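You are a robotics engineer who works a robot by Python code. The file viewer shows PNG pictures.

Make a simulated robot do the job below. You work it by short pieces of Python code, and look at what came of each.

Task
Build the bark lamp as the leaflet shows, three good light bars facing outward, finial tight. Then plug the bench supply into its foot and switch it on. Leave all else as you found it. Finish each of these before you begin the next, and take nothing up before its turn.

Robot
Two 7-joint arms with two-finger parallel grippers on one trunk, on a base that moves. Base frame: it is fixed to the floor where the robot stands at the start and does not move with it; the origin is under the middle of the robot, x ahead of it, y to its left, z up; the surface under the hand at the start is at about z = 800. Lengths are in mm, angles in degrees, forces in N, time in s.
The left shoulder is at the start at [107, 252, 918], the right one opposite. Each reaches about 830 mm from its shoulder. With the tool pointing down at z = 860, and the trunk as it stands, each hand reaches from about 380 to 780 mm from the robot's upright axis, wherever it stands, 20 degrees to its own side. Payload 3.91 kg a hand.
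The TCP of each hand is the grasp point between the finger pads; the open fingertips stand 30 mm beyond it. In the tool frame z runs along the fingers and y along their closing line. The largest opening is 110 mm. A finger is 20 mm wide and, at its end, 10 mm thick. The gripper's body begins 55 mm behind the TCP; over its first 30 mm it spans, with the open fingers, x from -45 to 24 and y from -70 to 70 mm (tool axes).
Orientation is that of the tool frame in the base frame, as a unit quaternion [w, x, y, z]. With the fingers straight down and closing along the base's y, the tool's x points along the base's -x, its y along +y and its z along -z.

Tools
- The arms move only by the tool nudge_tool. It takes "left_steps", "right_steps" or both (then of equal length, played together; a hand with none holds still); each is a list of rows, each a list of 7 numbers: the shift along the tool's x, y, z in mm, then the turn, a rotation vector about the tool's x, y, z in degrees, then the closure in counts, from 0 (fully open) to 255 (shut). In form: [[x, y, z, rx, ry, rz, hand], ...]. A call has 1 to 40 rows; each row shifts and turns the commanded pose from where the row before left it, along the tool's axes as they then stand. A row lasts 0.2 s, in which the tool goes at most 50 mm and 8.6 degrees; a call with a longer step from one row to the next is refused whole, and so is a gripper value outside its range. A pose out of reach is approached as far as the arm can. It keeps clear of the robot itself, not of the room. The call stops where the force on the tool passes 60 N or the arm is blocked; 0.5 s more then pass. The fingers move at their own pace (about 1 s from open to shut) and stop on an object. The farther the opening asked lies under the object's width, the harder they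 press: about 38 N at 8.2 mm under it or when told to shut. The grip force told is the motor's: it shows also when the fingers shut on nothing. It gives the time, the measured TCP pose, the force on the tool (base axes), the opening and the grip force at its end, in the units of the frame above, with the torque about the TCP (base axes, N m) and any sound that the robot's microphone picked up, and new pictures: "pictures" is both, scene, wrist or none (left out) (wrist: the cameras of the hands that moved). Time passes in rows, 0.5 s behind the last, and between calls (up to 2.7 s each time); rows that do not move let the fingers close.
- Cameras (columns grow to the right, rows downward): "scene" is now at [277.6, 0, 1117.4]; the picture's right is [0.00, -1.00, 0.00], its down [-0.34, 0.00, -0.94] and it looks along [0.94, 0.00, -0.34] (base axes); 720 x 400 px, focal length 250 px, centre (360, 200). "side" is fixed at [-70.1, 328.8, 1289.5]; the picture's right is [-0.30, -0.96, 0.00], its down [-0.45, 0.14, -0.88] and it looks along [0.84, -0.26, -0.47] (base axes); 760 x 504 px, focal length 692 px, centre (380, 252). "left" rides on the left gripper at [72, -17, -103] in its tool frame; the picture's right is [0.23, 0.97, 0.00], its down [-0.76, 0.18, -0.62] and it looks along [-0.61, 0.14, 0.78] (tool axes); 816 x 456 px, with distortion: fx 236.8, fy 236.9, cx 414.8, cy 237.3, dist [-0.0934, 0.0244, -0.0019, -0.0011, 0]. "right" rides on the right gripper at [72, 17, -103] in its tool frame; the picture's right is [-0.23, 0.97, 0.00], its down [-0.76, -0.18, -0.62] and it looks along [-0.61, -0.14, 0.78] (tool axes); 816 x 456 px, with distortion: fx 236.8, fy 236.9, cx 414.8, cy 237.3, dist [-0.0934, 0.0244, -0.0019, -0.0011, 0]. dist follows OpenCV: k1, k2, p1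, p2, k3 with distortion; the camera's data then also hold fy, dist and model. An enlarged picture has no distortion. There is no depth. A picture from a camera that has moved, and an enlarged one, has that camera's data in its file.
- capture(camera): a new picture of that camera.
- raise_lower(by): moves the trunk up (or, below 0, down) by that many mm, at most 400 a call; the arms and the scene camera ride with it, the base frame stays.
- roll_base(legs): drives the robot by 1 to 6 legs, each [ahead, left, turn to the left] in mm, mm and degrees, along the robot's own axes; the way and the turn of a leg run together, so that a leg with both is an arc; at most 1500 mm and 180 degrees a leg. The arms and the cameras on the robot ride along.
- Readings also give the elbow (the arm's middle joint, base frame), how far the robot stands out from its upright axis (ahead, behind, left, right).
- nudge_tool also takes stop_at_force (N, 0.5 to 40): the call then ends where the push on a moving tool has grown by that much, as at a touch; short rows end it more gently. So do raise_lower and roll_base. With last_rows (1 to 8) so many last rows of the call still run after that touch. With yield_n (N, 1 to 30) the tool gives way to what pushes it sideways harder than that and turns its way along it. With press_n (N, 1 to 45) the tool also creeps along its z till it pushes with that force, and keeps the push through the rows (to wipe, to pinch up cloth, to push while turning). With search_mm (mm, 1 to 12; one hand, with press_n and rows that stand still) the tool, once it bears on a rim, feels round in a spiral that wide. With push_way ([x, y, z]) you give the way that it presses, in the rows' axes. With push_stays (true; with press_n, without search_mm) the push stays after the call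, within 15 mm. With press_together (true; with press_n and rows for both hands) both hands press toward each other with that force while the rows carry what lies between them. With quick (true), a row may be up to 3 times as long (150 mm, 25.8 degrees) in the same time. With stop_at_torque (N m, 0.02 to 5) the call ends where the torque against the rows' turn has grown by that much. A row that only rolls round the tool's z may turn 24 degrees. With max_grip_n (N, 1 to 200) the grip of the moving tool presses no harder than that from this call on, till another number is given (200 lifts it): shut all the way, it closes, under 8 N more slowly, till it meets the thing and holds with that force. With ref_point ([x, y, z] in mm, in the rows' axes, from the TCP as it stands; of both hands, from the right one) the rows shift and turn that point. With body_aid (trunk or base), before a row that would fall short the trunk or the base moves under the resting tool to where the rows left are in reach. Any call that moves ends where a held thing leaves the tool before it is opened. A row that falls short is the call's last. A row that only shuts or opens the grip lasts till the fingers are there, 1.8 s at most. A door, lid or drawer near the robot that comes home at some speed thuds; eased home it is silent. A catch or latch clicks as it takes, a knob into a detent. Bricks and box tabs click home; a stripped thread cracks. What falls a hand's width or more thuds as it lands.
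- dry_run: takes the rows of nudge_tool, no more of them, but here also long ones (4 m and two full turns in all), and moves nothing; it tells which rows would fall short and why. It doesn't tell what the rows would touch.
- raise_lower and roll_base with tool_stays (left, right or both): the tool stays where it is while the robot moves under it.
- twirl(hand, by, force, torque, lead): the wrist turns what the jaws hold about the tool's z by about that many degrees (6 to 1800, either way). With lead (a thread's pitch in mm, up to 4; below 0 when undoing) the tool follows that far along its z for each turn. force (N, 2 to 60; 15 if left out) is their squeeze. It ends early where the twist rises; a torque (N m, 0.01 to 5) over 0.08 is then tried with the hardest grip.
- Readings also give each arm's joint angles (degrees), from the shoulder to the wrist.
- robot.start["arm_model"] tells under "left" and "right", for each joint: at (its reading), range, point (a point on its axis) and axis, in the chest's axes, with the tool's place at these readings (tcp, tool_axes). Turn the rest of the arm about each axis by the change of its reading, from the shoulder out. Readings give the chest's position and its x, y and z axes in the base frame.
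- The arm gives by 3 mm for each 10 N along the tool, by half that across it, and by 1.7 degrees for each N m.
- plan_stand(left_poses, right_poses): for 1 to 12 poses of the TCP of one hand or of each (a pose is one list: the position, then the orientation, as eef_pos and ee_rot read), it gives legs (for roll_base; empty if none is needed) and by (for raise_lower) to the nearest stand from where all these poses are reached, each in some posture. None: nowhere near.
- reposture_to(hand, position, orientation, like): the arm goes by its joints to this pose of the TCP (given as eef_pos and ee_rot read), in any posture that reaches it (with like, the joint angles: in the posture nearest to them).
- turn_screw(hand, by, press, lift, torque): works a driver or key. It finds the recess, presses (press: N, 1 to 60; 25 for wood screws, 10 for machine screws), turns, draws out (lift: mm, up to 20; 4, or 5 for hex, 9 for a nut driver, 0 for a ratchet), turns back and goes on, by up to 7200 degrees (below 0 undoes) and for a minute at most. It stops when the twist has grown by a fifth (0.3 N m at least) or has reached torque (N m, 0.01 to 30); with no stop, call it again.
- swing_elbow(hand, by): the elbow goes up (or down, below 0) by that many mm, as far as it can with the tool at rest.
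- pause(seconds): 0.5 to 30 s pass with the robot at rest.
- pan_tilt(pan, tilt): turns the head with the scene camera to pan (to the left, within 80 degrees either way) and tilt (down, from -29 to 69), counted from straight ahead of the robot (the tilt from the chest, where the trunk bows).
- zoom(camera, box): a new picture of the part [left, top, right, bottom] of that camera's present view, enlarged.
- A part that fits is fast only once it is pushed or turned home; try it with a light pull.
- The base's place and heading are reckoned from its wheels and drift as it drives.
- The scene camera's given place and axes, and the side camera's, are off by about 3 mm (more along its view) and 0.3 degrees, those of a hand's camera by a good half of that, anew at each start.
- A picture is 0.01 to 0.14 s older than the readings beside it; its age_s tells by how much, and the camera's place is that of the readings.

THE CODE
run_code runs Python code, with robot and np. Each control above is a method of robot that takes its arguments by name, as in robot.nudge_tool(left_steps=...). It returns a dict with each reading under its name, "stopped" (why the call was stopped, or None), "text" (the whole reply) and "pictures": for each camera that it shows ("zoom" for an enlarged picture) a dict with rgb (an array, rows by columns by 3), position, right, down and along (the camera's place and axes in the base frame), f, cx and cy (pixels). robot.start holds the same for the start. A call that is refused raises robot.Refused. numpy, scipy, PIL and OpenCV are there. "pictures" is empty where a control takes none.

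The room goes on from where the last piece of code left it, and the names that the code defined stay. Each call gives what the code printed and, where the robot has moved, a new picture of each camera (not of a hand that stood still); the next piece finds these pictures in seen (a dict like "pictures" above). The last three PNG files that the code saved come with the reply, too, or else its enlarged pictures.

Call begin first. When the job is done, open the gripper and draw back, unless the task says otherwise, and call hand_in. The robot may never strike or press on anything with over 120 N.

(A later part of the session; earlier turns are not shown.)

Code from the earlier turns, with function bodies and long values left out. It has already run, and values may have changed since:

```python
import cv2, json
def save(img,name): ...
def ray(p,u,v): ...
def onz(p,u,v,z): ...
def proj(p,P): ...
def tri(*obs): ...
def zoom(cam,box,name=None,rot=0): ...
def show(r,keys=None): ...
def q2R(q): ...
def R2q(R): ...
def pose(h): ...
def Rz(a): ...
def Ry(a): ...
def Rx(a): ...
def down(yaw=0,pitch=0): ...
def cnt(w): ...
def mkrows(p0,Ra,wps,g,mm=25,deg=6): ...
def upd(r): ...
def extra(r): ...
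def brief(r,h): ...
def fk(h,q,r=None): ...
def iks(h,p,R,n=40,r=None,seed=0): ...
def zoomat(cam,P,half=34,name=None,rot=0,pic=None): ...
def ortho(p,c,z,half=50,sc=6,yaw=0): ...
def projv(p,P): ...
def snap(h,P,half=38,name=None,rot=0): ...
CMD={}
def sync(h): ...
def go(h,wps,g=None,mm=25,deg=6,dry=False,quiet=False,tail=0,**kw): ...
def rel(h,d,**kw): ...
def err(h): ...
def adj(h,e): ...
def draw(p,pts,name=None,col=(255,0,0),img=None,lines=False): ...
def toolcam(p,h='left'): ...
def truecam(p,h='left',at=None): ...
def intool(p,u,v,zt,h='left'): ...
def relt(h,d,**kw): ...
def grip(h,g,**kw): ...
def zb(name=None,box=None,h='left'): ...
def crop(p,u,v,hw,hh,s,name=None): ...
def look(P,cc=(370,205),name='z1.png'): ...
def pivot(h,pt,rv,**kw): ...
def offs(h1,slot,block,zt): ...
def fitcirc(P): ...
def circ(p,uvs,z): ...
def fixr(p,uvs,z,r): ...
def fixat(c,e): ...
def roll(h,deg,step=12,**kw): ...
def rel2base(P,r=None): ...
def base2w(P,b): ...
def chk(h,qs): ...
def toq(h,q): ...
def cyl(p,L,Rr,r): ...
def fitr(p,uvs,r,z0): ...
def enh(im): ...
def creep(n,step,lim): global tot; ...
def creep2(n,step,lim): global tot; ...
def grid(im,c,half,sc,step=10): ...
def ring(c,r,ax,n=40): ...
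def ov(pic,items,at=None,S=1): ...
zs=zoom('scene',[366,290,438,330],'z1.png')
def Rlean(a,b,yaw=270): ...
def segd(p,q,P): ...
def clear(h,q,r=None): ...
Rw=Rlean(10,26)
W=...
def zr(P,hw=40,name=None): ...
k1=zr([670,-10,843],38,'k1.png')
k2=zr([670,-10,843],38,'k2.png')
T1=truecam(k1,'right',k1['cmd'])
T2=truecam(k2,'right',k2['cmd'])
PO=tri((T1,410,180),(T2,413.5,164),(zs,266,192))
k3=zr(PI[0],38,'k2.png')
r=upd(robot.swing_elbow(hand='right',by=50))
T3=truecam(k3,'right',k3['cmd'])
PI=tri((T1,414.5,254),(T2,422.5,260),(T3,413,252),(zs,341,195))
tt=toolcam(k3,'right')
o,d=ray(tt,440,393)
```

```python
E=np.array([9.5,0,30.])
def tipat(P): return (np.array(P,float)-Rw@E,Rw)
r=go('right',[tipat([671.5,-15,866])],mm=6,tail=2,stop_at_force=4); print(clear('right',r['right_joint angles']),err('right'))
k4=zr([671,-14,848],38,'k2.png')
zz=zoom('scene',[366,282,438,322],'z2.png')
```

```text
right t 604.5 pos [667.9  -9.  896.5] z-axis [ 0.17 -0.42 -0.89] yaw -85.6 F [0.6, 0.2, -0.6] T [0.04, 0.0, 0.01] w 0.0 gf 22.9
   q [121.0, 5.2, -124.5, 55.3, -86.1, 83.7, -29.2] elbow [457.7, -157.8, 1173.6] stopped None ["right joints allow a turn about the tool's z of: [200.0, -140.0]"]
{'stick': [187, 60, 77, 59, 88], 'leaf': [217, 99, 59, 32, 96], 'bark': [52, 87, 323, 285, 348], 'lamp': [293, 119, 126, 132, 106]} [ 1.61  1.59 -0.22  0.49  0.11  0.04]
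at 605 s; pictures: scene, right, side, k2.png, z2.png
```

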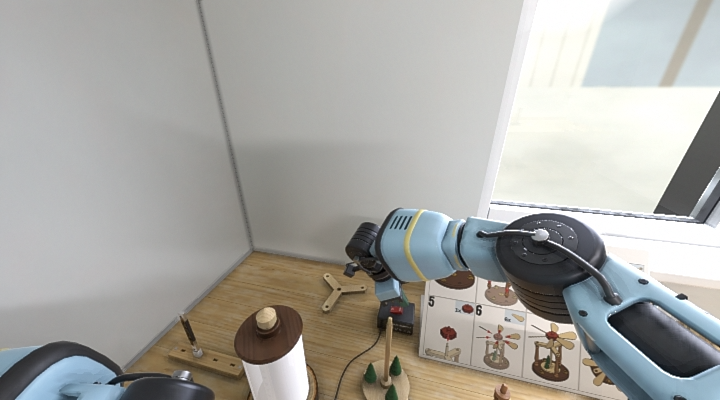

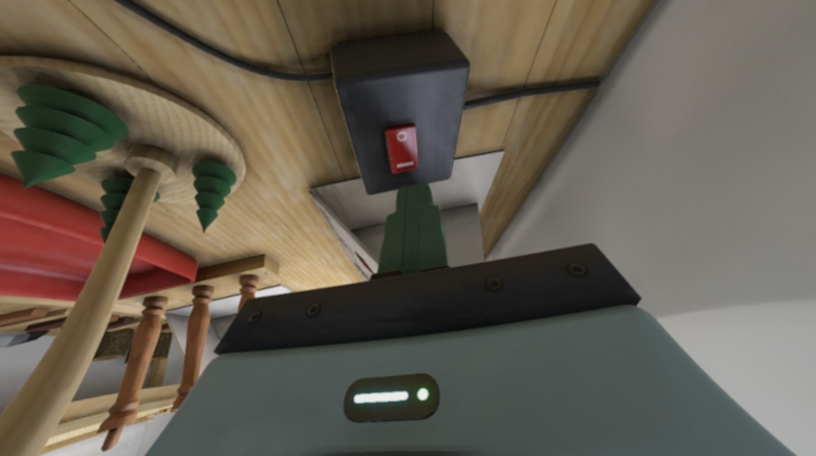

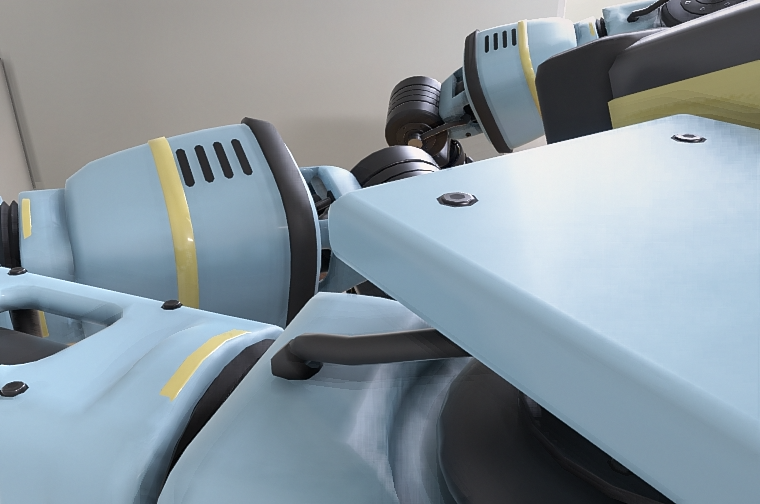

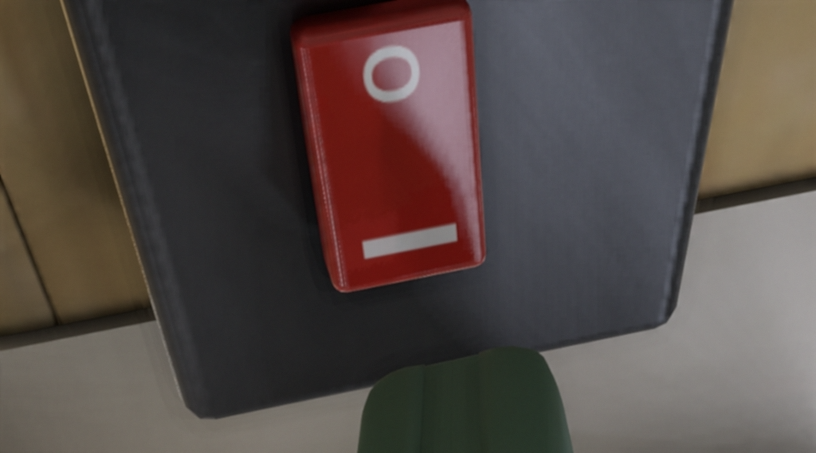

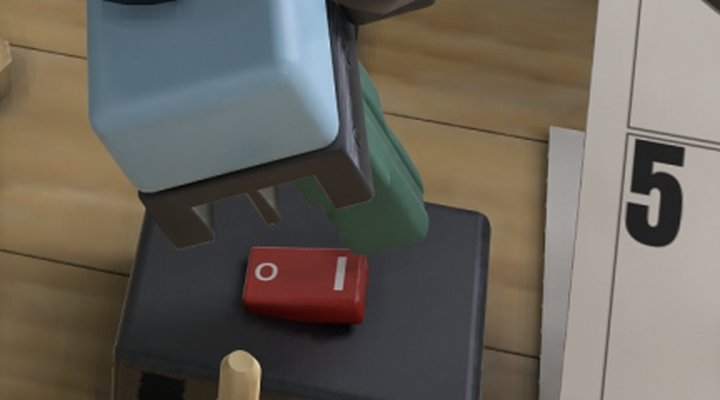

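```python
T4=truecam(k4,'right',k4['cmd'])
print(tri((T1,414.5,254),(T2,422.5,260),(T3,413,252),(T4,410,241)))
print(tri((T1,410,180),(T2,413.5,164),(T3,400,118),(T4,391.5,73)))
for zq in(843,846,850,853): print(zq,onz(T4,410,241,zq),onz(T4,391.5,73,zq-3.5),onz(zz,341,273,zq))
p,R=CMD['right']
img=zz['rgb'].copy()
pts=np.array([[9.5,-8,30],[9.5,8,30],[-9.5,8,30],[-9.5,-8,30],[9.5,-8,30],[10,-10,10]])@R.T+p
cv2.polylines(img,[projv(zz,pts).round().astype(np.int32)],False,(255,255,0),1); save(img,'o.png')
```

```text
(array([670.93, -10.05, 853.11]), [0.24, 0.14, 0.22, 0.35])
(array([673.17,   8.22, 849.06]), [0.21, 0.2, 0.27, 0.3])
843 [671.24 -20.29 843.  ] [673.67   0.44 839.5 ] [671.96 -18.26 843.  ]
846 [671.06 -17.17 846.  ] [673.43   2.96 842.5 ] [669.28 -17.99 846.  ]
850 [670.82 -13.   850.  ] [673.11   6.31 846.5 ] [665.69 -17.62 850.  ]
853 [670.64  -9.88 853.  ] [672.88   8.83 849.5 ] [663.01 -17.34 853.  ]
at 605 s; pictures: o.png
```

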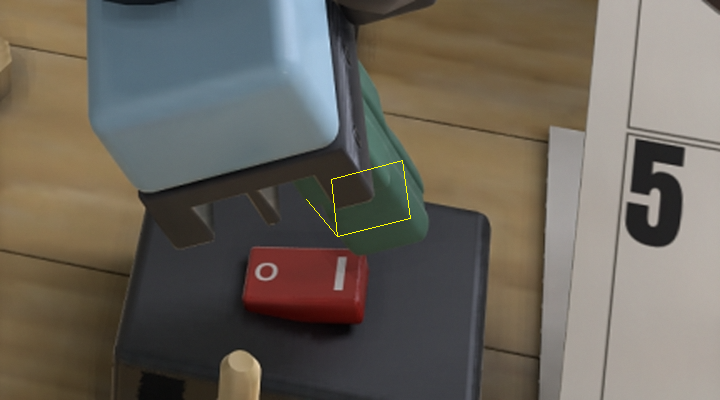

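```python
r=go('right',[tipat([671,-10.5,866]),tipat([671,-10.5,858])],mm=3,tail=2,stop_at_force=4)
for k in range(16):
    r=rel('right',[0,0,-1],mm=1,tail=2,quiet=True)
    ex=[e for e in extra(r) if 'allow' not in e]
    print(CMD['right'][0]+Rw@E,r['right_mean force'],pose('right')[0],ex)
    if any('heard' in e for e in ex) or np.linalg.norm(r['right_mean force'])>11: break
k5=zr([671,-5,850],38,'k2.png')
```

```text
right t 606.1 pos [665.9  -7.  886.3] z-axis [ 0.17 -0.42 -0.89] yaw -85.6 F [-0.7, -0.1, 0.7] T [0.06, -0.01, 0.01] w 0.0 gf 22.6
   q [119.8, 4.2, -124.6, 53.8, -86.3, 83.4, -29.3] elbow [457.9, -149.6, 1169.7] stopped None ["right joints allow a turn about the tool's z of: [200.0, -140.0]"]
[671.  -10.5 857. ] [-0.13, 0.49, -0.13] [665.4  -5.7 885.7] []
[671.  -10.5 856. ] [0.2, -0.19, -0.13] [666.3  -6.6 885.7] []
[671.  -10.5 855. ] [0.32, 0.17, 0.37] [666.8  -5.6 884.4] []
[671.  -10.5 854. ] [0.06, -0.1, -0.11] [667.6  -5.6 882. ] []
[671.  -10.5 853. ] [0.41, -0.07, 0.02] [667.1  -6.3 882. ] []
[671.  -10.5 852. ] [0.0, -0.48, 0.0] [665.3  -6.1 880.8] []
[671.  -10.5 851. ] [-0.3, -0.03, 0.46] [665.2  -5.6 880.9] []
[671.  -10.5 850. ] [0.09, 0.47, 0.68] [665.2  -5.8 880.6] []
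[671.  -10.5 849. ] [0.04, -0.37, 2.25] [665.3  -5.8 880.4] []
[671.  -10.5 848. ] [-0.04, -0.81, 3.98] [665.   -6.9 879. ] []
[671.  -10.5 847. ] [-0.75, -0.26, 1.35] [665.6  -5.2 877.4] ['heard: click, click, click']
at 614 s; pictures: scene, right, side, k2.png
```

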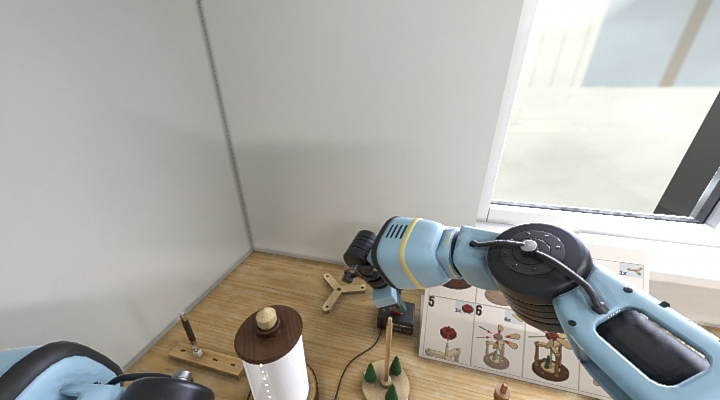

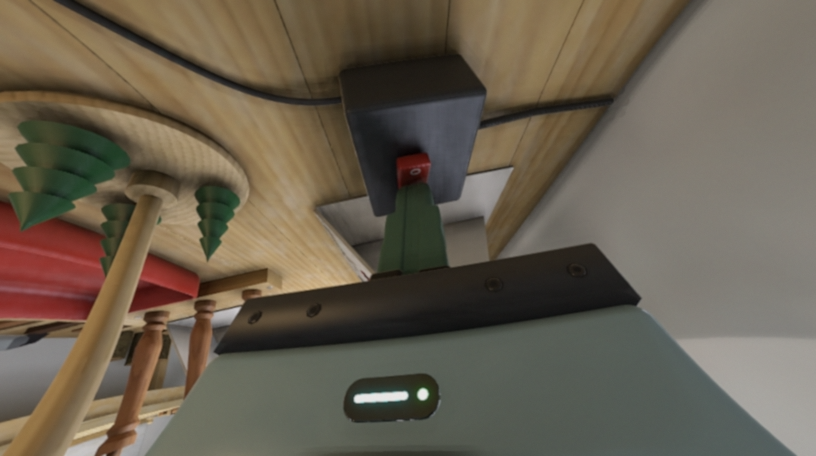

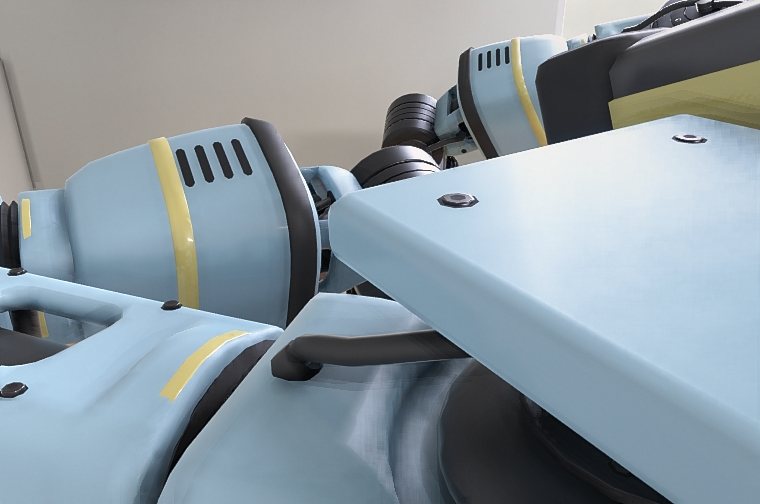

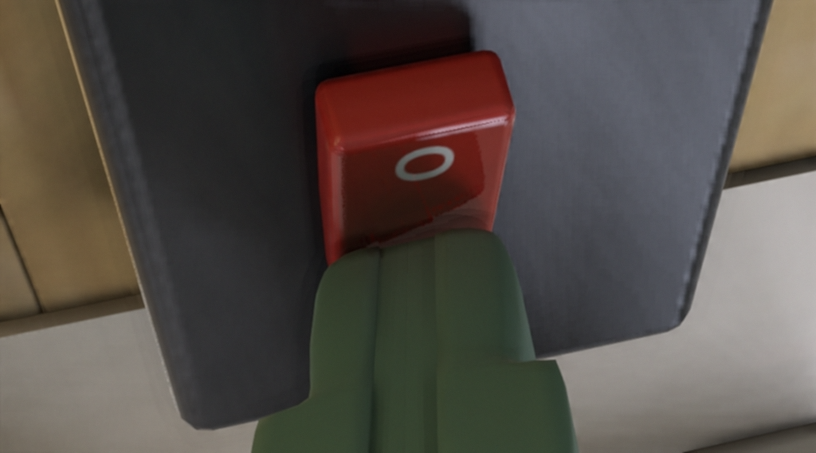

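```python
r=rel('right',[0,0,18],mm=4,tail=1)
k6=zr([671,-5,850],38,'k2.png')
for w in [((662,15,925),Rw),W[3],W[2]]:
    r=go('right',[w],mm=12,deg=4,quiet=True); print(r['right_elbow'],r['stopped'],clear('right',r['right_joint angles']))
r=upd(robot.pan_tilt(pan=12,tilt=38))
zl=zoomat('scene',[465,214,920],85,'z2.png')
```

```text
right t 615.6 pos [666.3  -6.5 894.7] z-axis [ 0.18 -0.42 -0.89] yaw -85.4 F [-0.7, -0.6, -0.1] T [0.02, 0.0, 0.02] w 0.0 gf 23.6
   q [120.6, 4.6, -124.2, 54.6, -86.2, 84.0, -29.3] elbow [456.8, -156.2, 1172.7] stopped None ["right joints allow a turn about the tool's z of: [200.0, -140.0]"]
[452.1, -140.4, 1185.7] None {'stick': [184, 78, 83, 61, 92], 'leaf': [228, 128, 90, 60, 124], 'bark': [65, 102, 334, 293, 357], 'lamp': [283, 114, 120, 110, 91]}
[438.5, -120.5, 1214.4] None {'stick': [201, 138, 124, 84, 127], 'leaf': [254, 180, 146, 105, 173], 'bark': [92, 133, 356, 309, 377], 'lamp': [285, 155, 128, 105, 87]}
[433.1, -126.5, 1254.9] None {'stick': [239, 204, 182, 149, 191], 'leaf': [278, 228, 193, 149, 215], 'bark': [112, 158, 373, 324, 393], 'lamp': [317, 216, 175, 140, 144]}
at 622 s; pictures: scene, right, side, k2.png, z2.png
```

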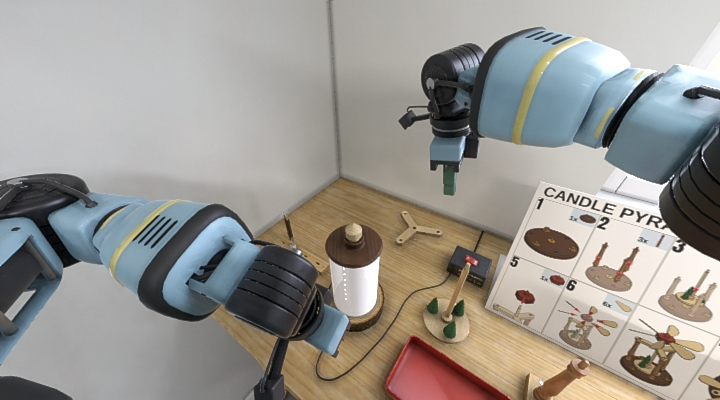

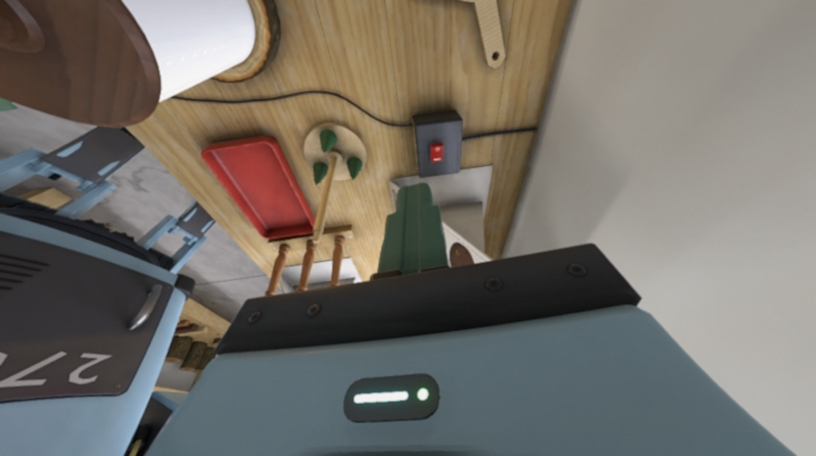

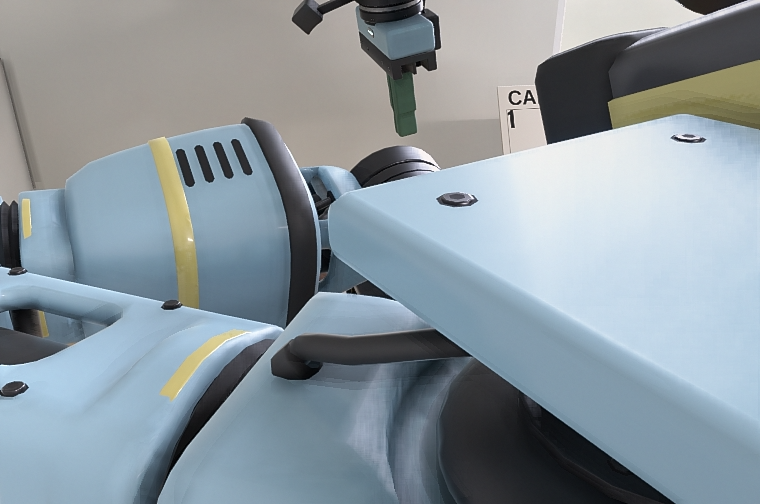

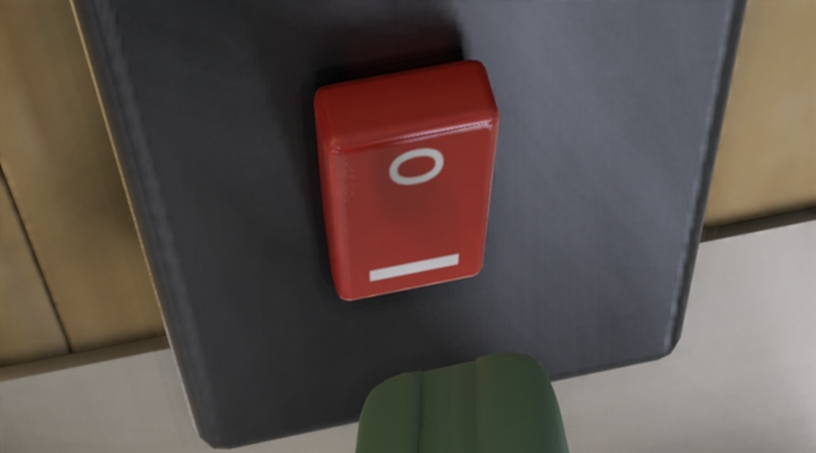

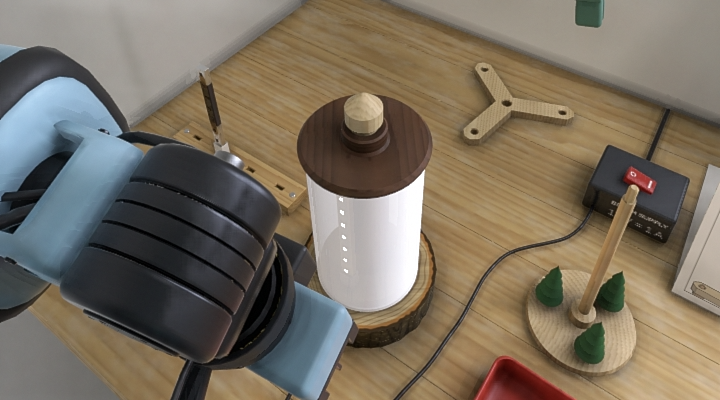

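```python
z1=zoom('right',[90,0,300,118],'z1.png')
w=((600,250,1120),down(215,0))
go('right',[((620,120,1120),down(255,0)),w],dry=True)
r=go('right',[((620,120,1120),down(255,0)),w],mm=18,deg=5,tail=2,g=cnt(60),max_grip_n=200); print(clear('right',r['right_joint angles']))
z2=zr([465,214,910],75,'z2.png')
```

```text
right hand would fall short: row 7, 8, 9, 10, 11 (row 7: the arm would meet the robot's body; short by 19.0 mm and 6.0 degrees; no clear posture reaches the last pose from here; it does with the base 71.0 mm ahead and 71.0 to the left; it does with the tool turned by [17.0, -25.0, 0.0] degrees about the base axes; with body_aid the robot looks for a place from which the rows are in reach)
right t 623.8 pos [ 615.5  151.3 1119.4] z-axis [ 0.    0.01 -1.  ] yaw -115.2 F [-0.2, -0.1, -0.3] T [0.01, 0.01, 0.01] w 60.0 gf 0.0
   q [133.1, -11.7, -103.3, 25.0, -67.0, 98.9, -13.6] elbow [402.7, -67.7, 1252.5] stopped None ["right hand out of reach, approached as far as the arm can: row 7 (row 7: the arm would meet the robot's body; short by 10.0 mm and 3.0 degrees)", "right joints allow a turn about the tool's z of: [30.0, -160.0]"]
{'stick': [220, 215, 234, 208, 263], 'leaf': [307, 270, 251, 198, 262], 'bark': [134, 189, 420, 399, 464], 'lamp': [271, 225, 188, 154, 191]}
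at 624 s; pictures: scene, right, side, z1.png, z2.png
```

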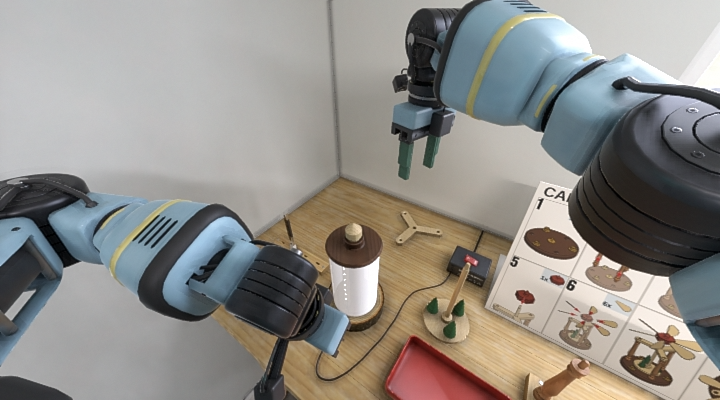

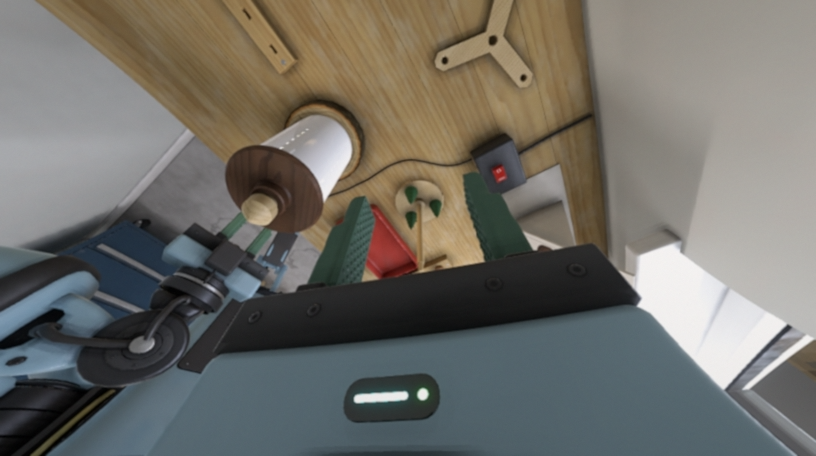

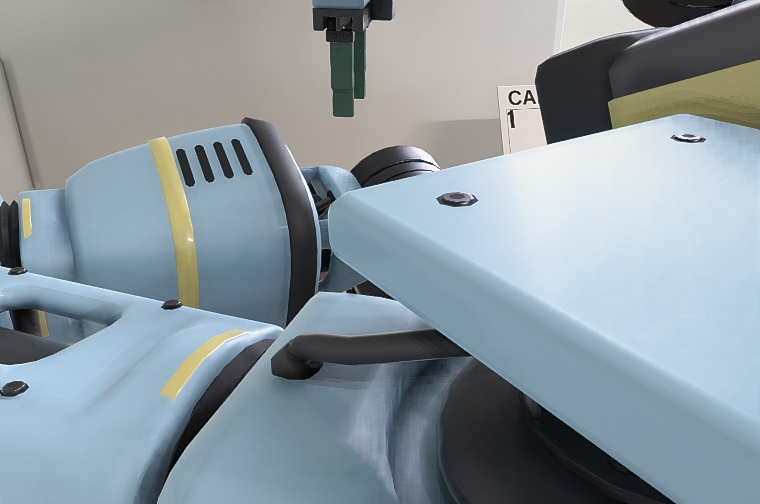

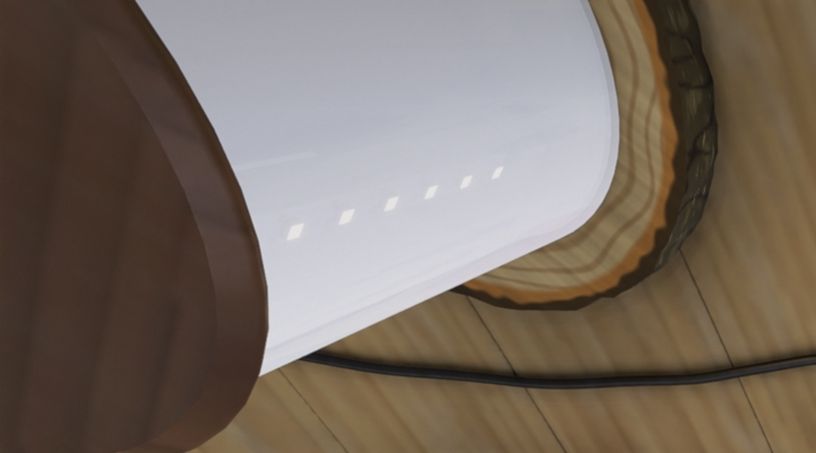

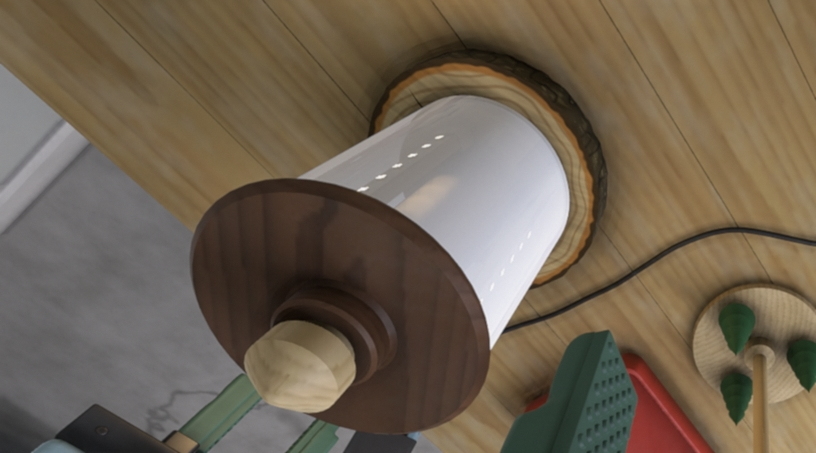

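```python
wr=[((580,60,1170),down(250,0)),((520,-60,1190),down(240,0))]
d=go('right',wr,dry=True)
wl=[((300,200,990),down(0,15)),((290,215,1060),down(5,25))]
d2=go('left',wl,dry=True)
if 'every row' in d['text']:
    r=go('right',wr,mm=20,deg=5,g=0); print(clear('right',r['right_joint angles']))
r=go('left',wl[:1],mm=15,deg=5,g=0)
f1=zb('z1.png',box=[330,130,530,242])
```

```text
every row is in reach
left hand would fall short: row 3, 4, 5, 6 (row 3: joint 4 at its end (1 is at the shoulder); short by 10.0 mm and 0.0 degrees; no clear posture reaches the last pose from here; it does with the base 0.0 mm ahead and 100.0 to the left; it does with the tool turned by [-1.0, 15.0, 0.0] degrees about the base axes; with body_aid the robot looks for a place from which the rows are in reach)
right t 626.9 pos [ 519.4  -60.2 1190.7] z-axis [ 0.  0. -1.] yaw -120.3 F [-0.7, 0.4, 0.0] T [-0.01, 0.0, -0.01] w 110.0 gf 0.0
   q [151.6, 35.3, -102.1, 94.4, -60.0, 97.6, 12.7] elbow [401.3, -339.5, 1324.1] stopped None ["right joints allow a turn about the tool's z of: [170.0, -190.0]"]
{'stick': [392, 330, 259, 252, 275], 'leaf': [329, 321, 265, 228, 255], 'bark': [146, 198, 264, 238, 297], 'lamp': [458, 369, 318, 287, 282]}
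left t 628.1 pos [306.  200.2 985.9] z-axis [ 0.27 -0.   -0.96] yaw -0.0 F [0.3, -0.2, -0.2] T [0.0, 0.01, 0.03] w 110.3 gf 0.1
   q [118.1, 40.7, -90.5, 144.1, 77.5, -88.4, 89.0] elbow [218.1, 507.0, 1172.3] stopped None ['left hand out of reach, approached as far as the arm can: row 5 (row 5: joint 4 at its end (1 is at the shoulder); short by 8.0 mm and 0.0 degrees)', "left joints allow a turn about the tool's z of: [260.0, -80.0]"]
at 628 s; pictures: scene, right, left, side, z1.png
```

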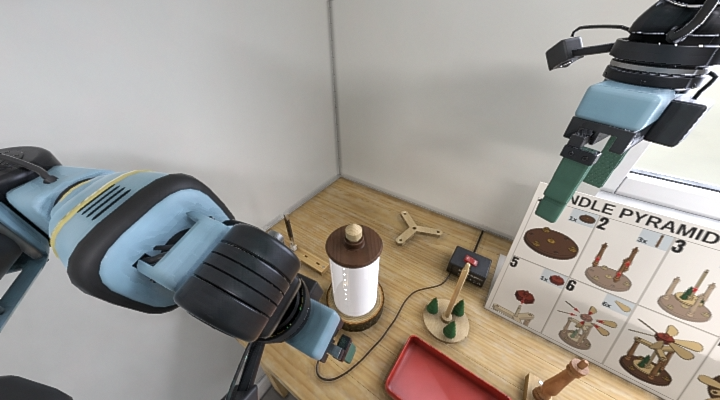

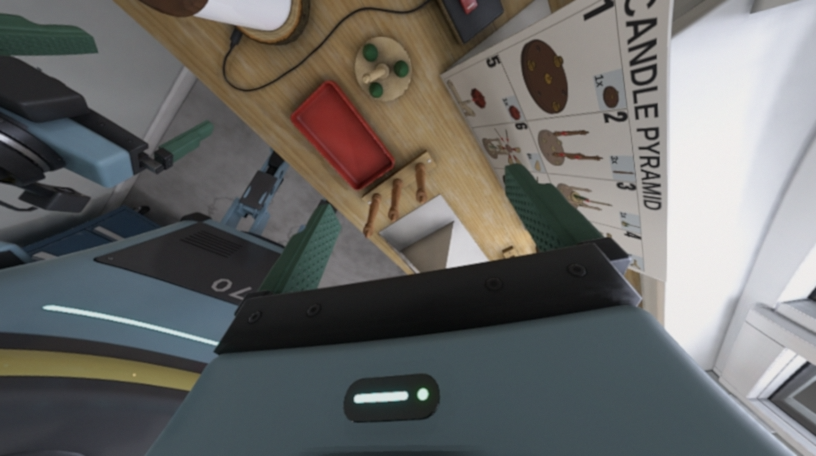

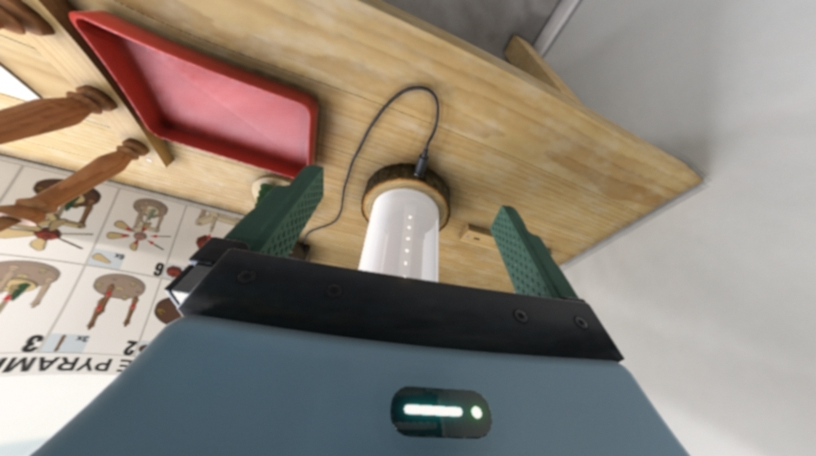

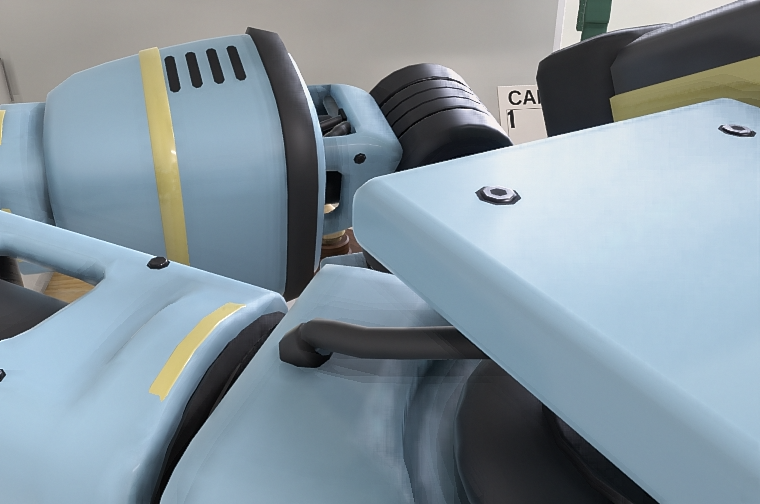

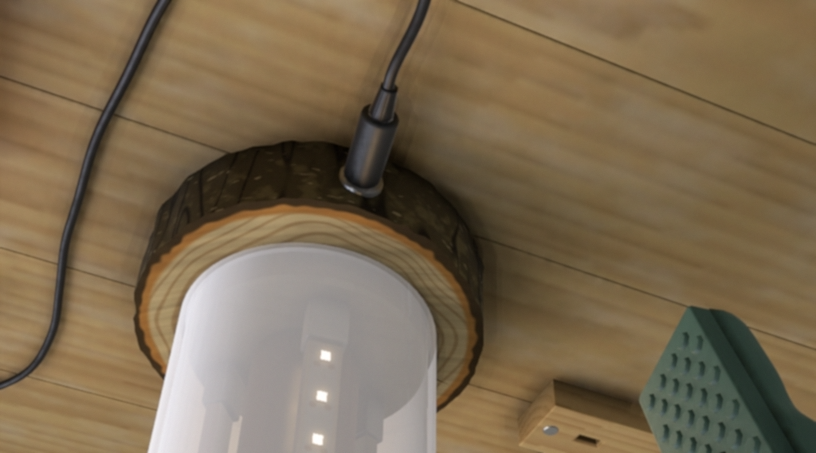

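```python
zf=zoomat('scene',[465,214,1020],30,'z1.png')
r=upd(robot.pan_tilt(pan=-62,tilt=35))
save(r['pictures']['scene']['rgb'],'s2.png')
zl=zoomat('scene',[330,-380,930],110,'z2.png')
```

```text
at 630 s; pictures: scene, side, z1.png, s2.png, z2.png
```

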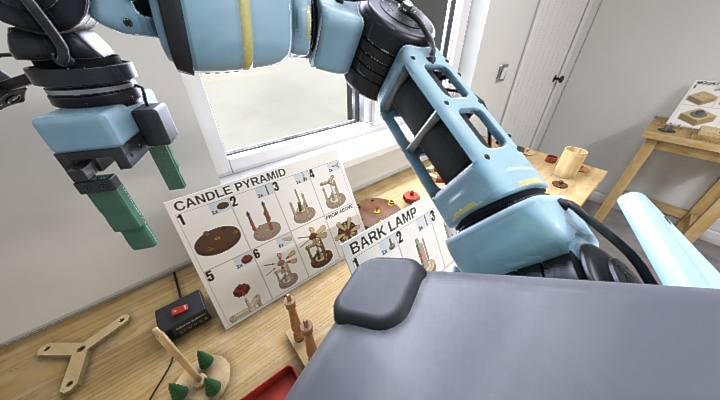

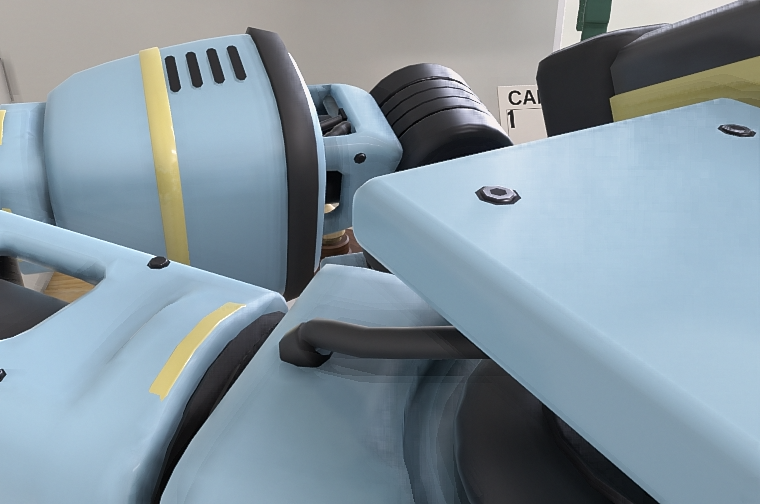

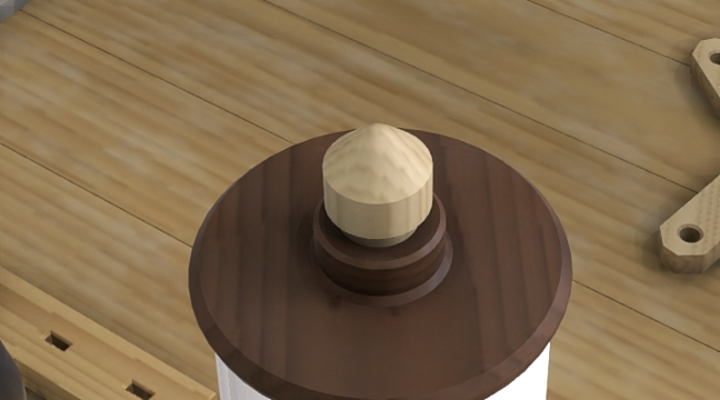

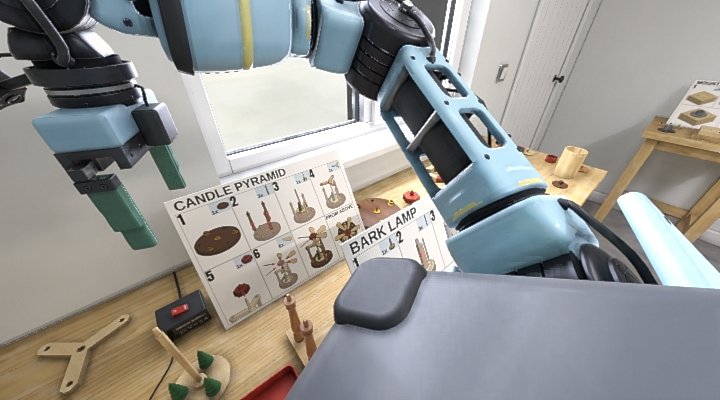

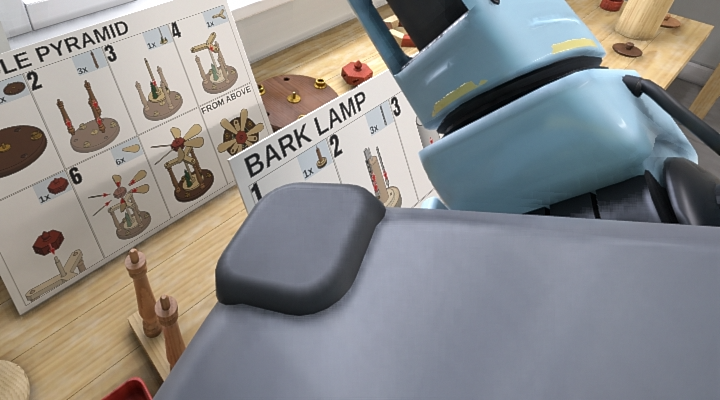

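```python
zq=zoom('side',[300,215,375,265],'z1.png')
r=upd(robot.pan_tilt(pan=5,tilt=36))
save(robot.start['pictures']['side']['rgb'],'start_side.png') if 'side' in robot.start['pictures'] else None
save(robot.start['pictures']['scene']['rgb'],'start_scene.png')
r=upd(robot.pause(seconds=3)); print(r['text'])
```

```text
t: 634.8
left_eef_pos: [306.1, 200.3, 985.5]
left_ee_rot: [0.132, 0.0, 0.991, -0.001]
left_wrist_force: [0.0, -0.2, 0.8]
left_mean force: [-0.11, 0.08, 0.02]
left_torque: [-0.01, -0.01, 0.0]
left_width: 110.3
left_gripper_force: 0.1
left_joint angles: [118.1, 40.7, -90.6, 144.0, 77.5, -88.4, 88.9]
left_elbow: [218.1, 507.0, 1172.3]
right_eef_pos: [518.9, -59.0, 1189.9]
right_ee_rot: [0.001, 0.867, 0.499, 0.002]
right_wrist_force: [0.1, 0.4, 0.3]
right_mean force: [0.11, -0.05, -0.01]
right_torque: [0.01, 0.01, 0.0]
right_width: 110.0
right_gripper_force: 0.0
right_joint angles: [151.5, 35.2, -102.1, 94.2, -60.0, 97.6, 12.7]
right_elbow: [403.0, -335.7, 1325.8]
trunk travel left (down, up): [-418.0, 96.0]
robot x, y, heading: [14.2, -7.7, 14.4]
stands out: [567.0, 283.0, 509.0, 493.0]
chest position: [50.8, 3.2, 1165.0]
chest axes: [[0.8784, 0.2293, -0.4194], [-0.2526, 0.9676, 0.0], [0.4058, 0.1059, 0.9078]]
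head pan, tilt: [4.9, 35.9]
at 635 s; pictures: scene, side, z1.png, start_side.png, start_scene.png
```

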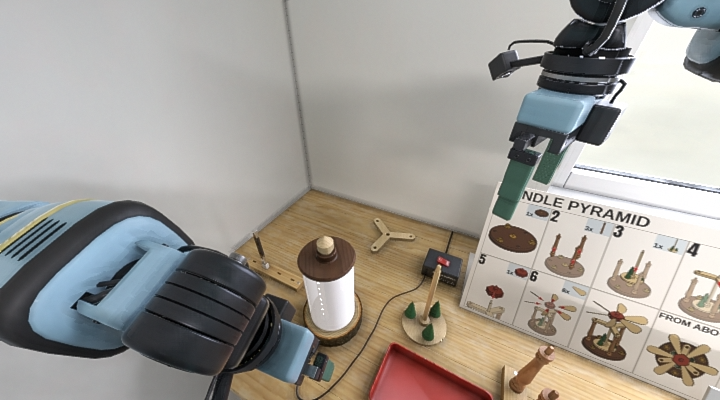

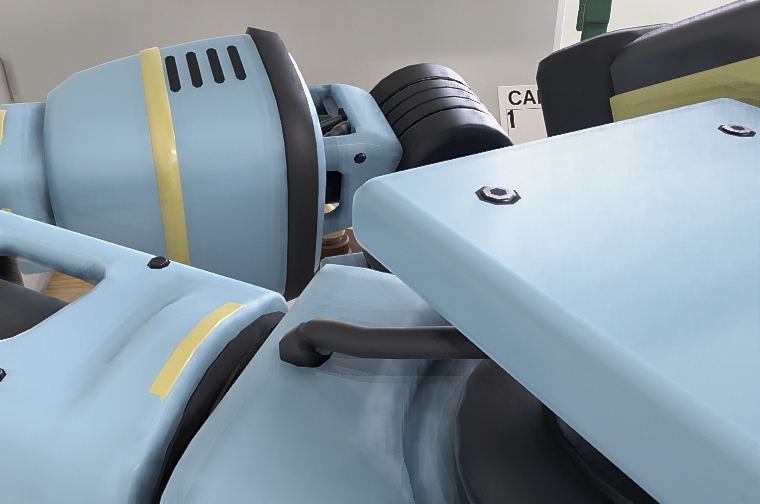

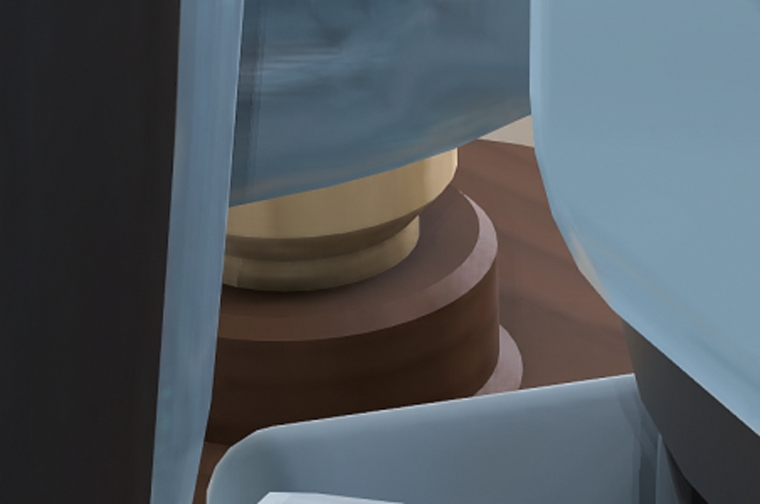

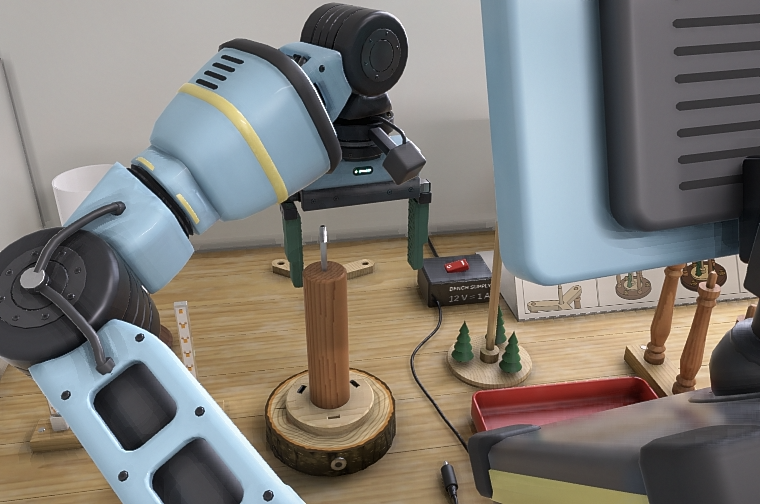

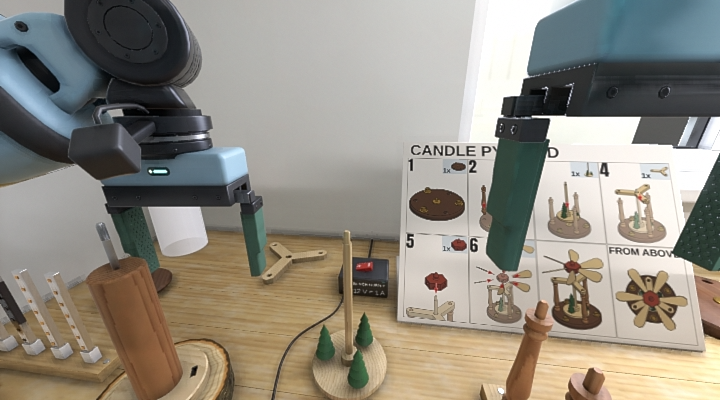

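Request:
hand_in()

```text
Handed in.
```

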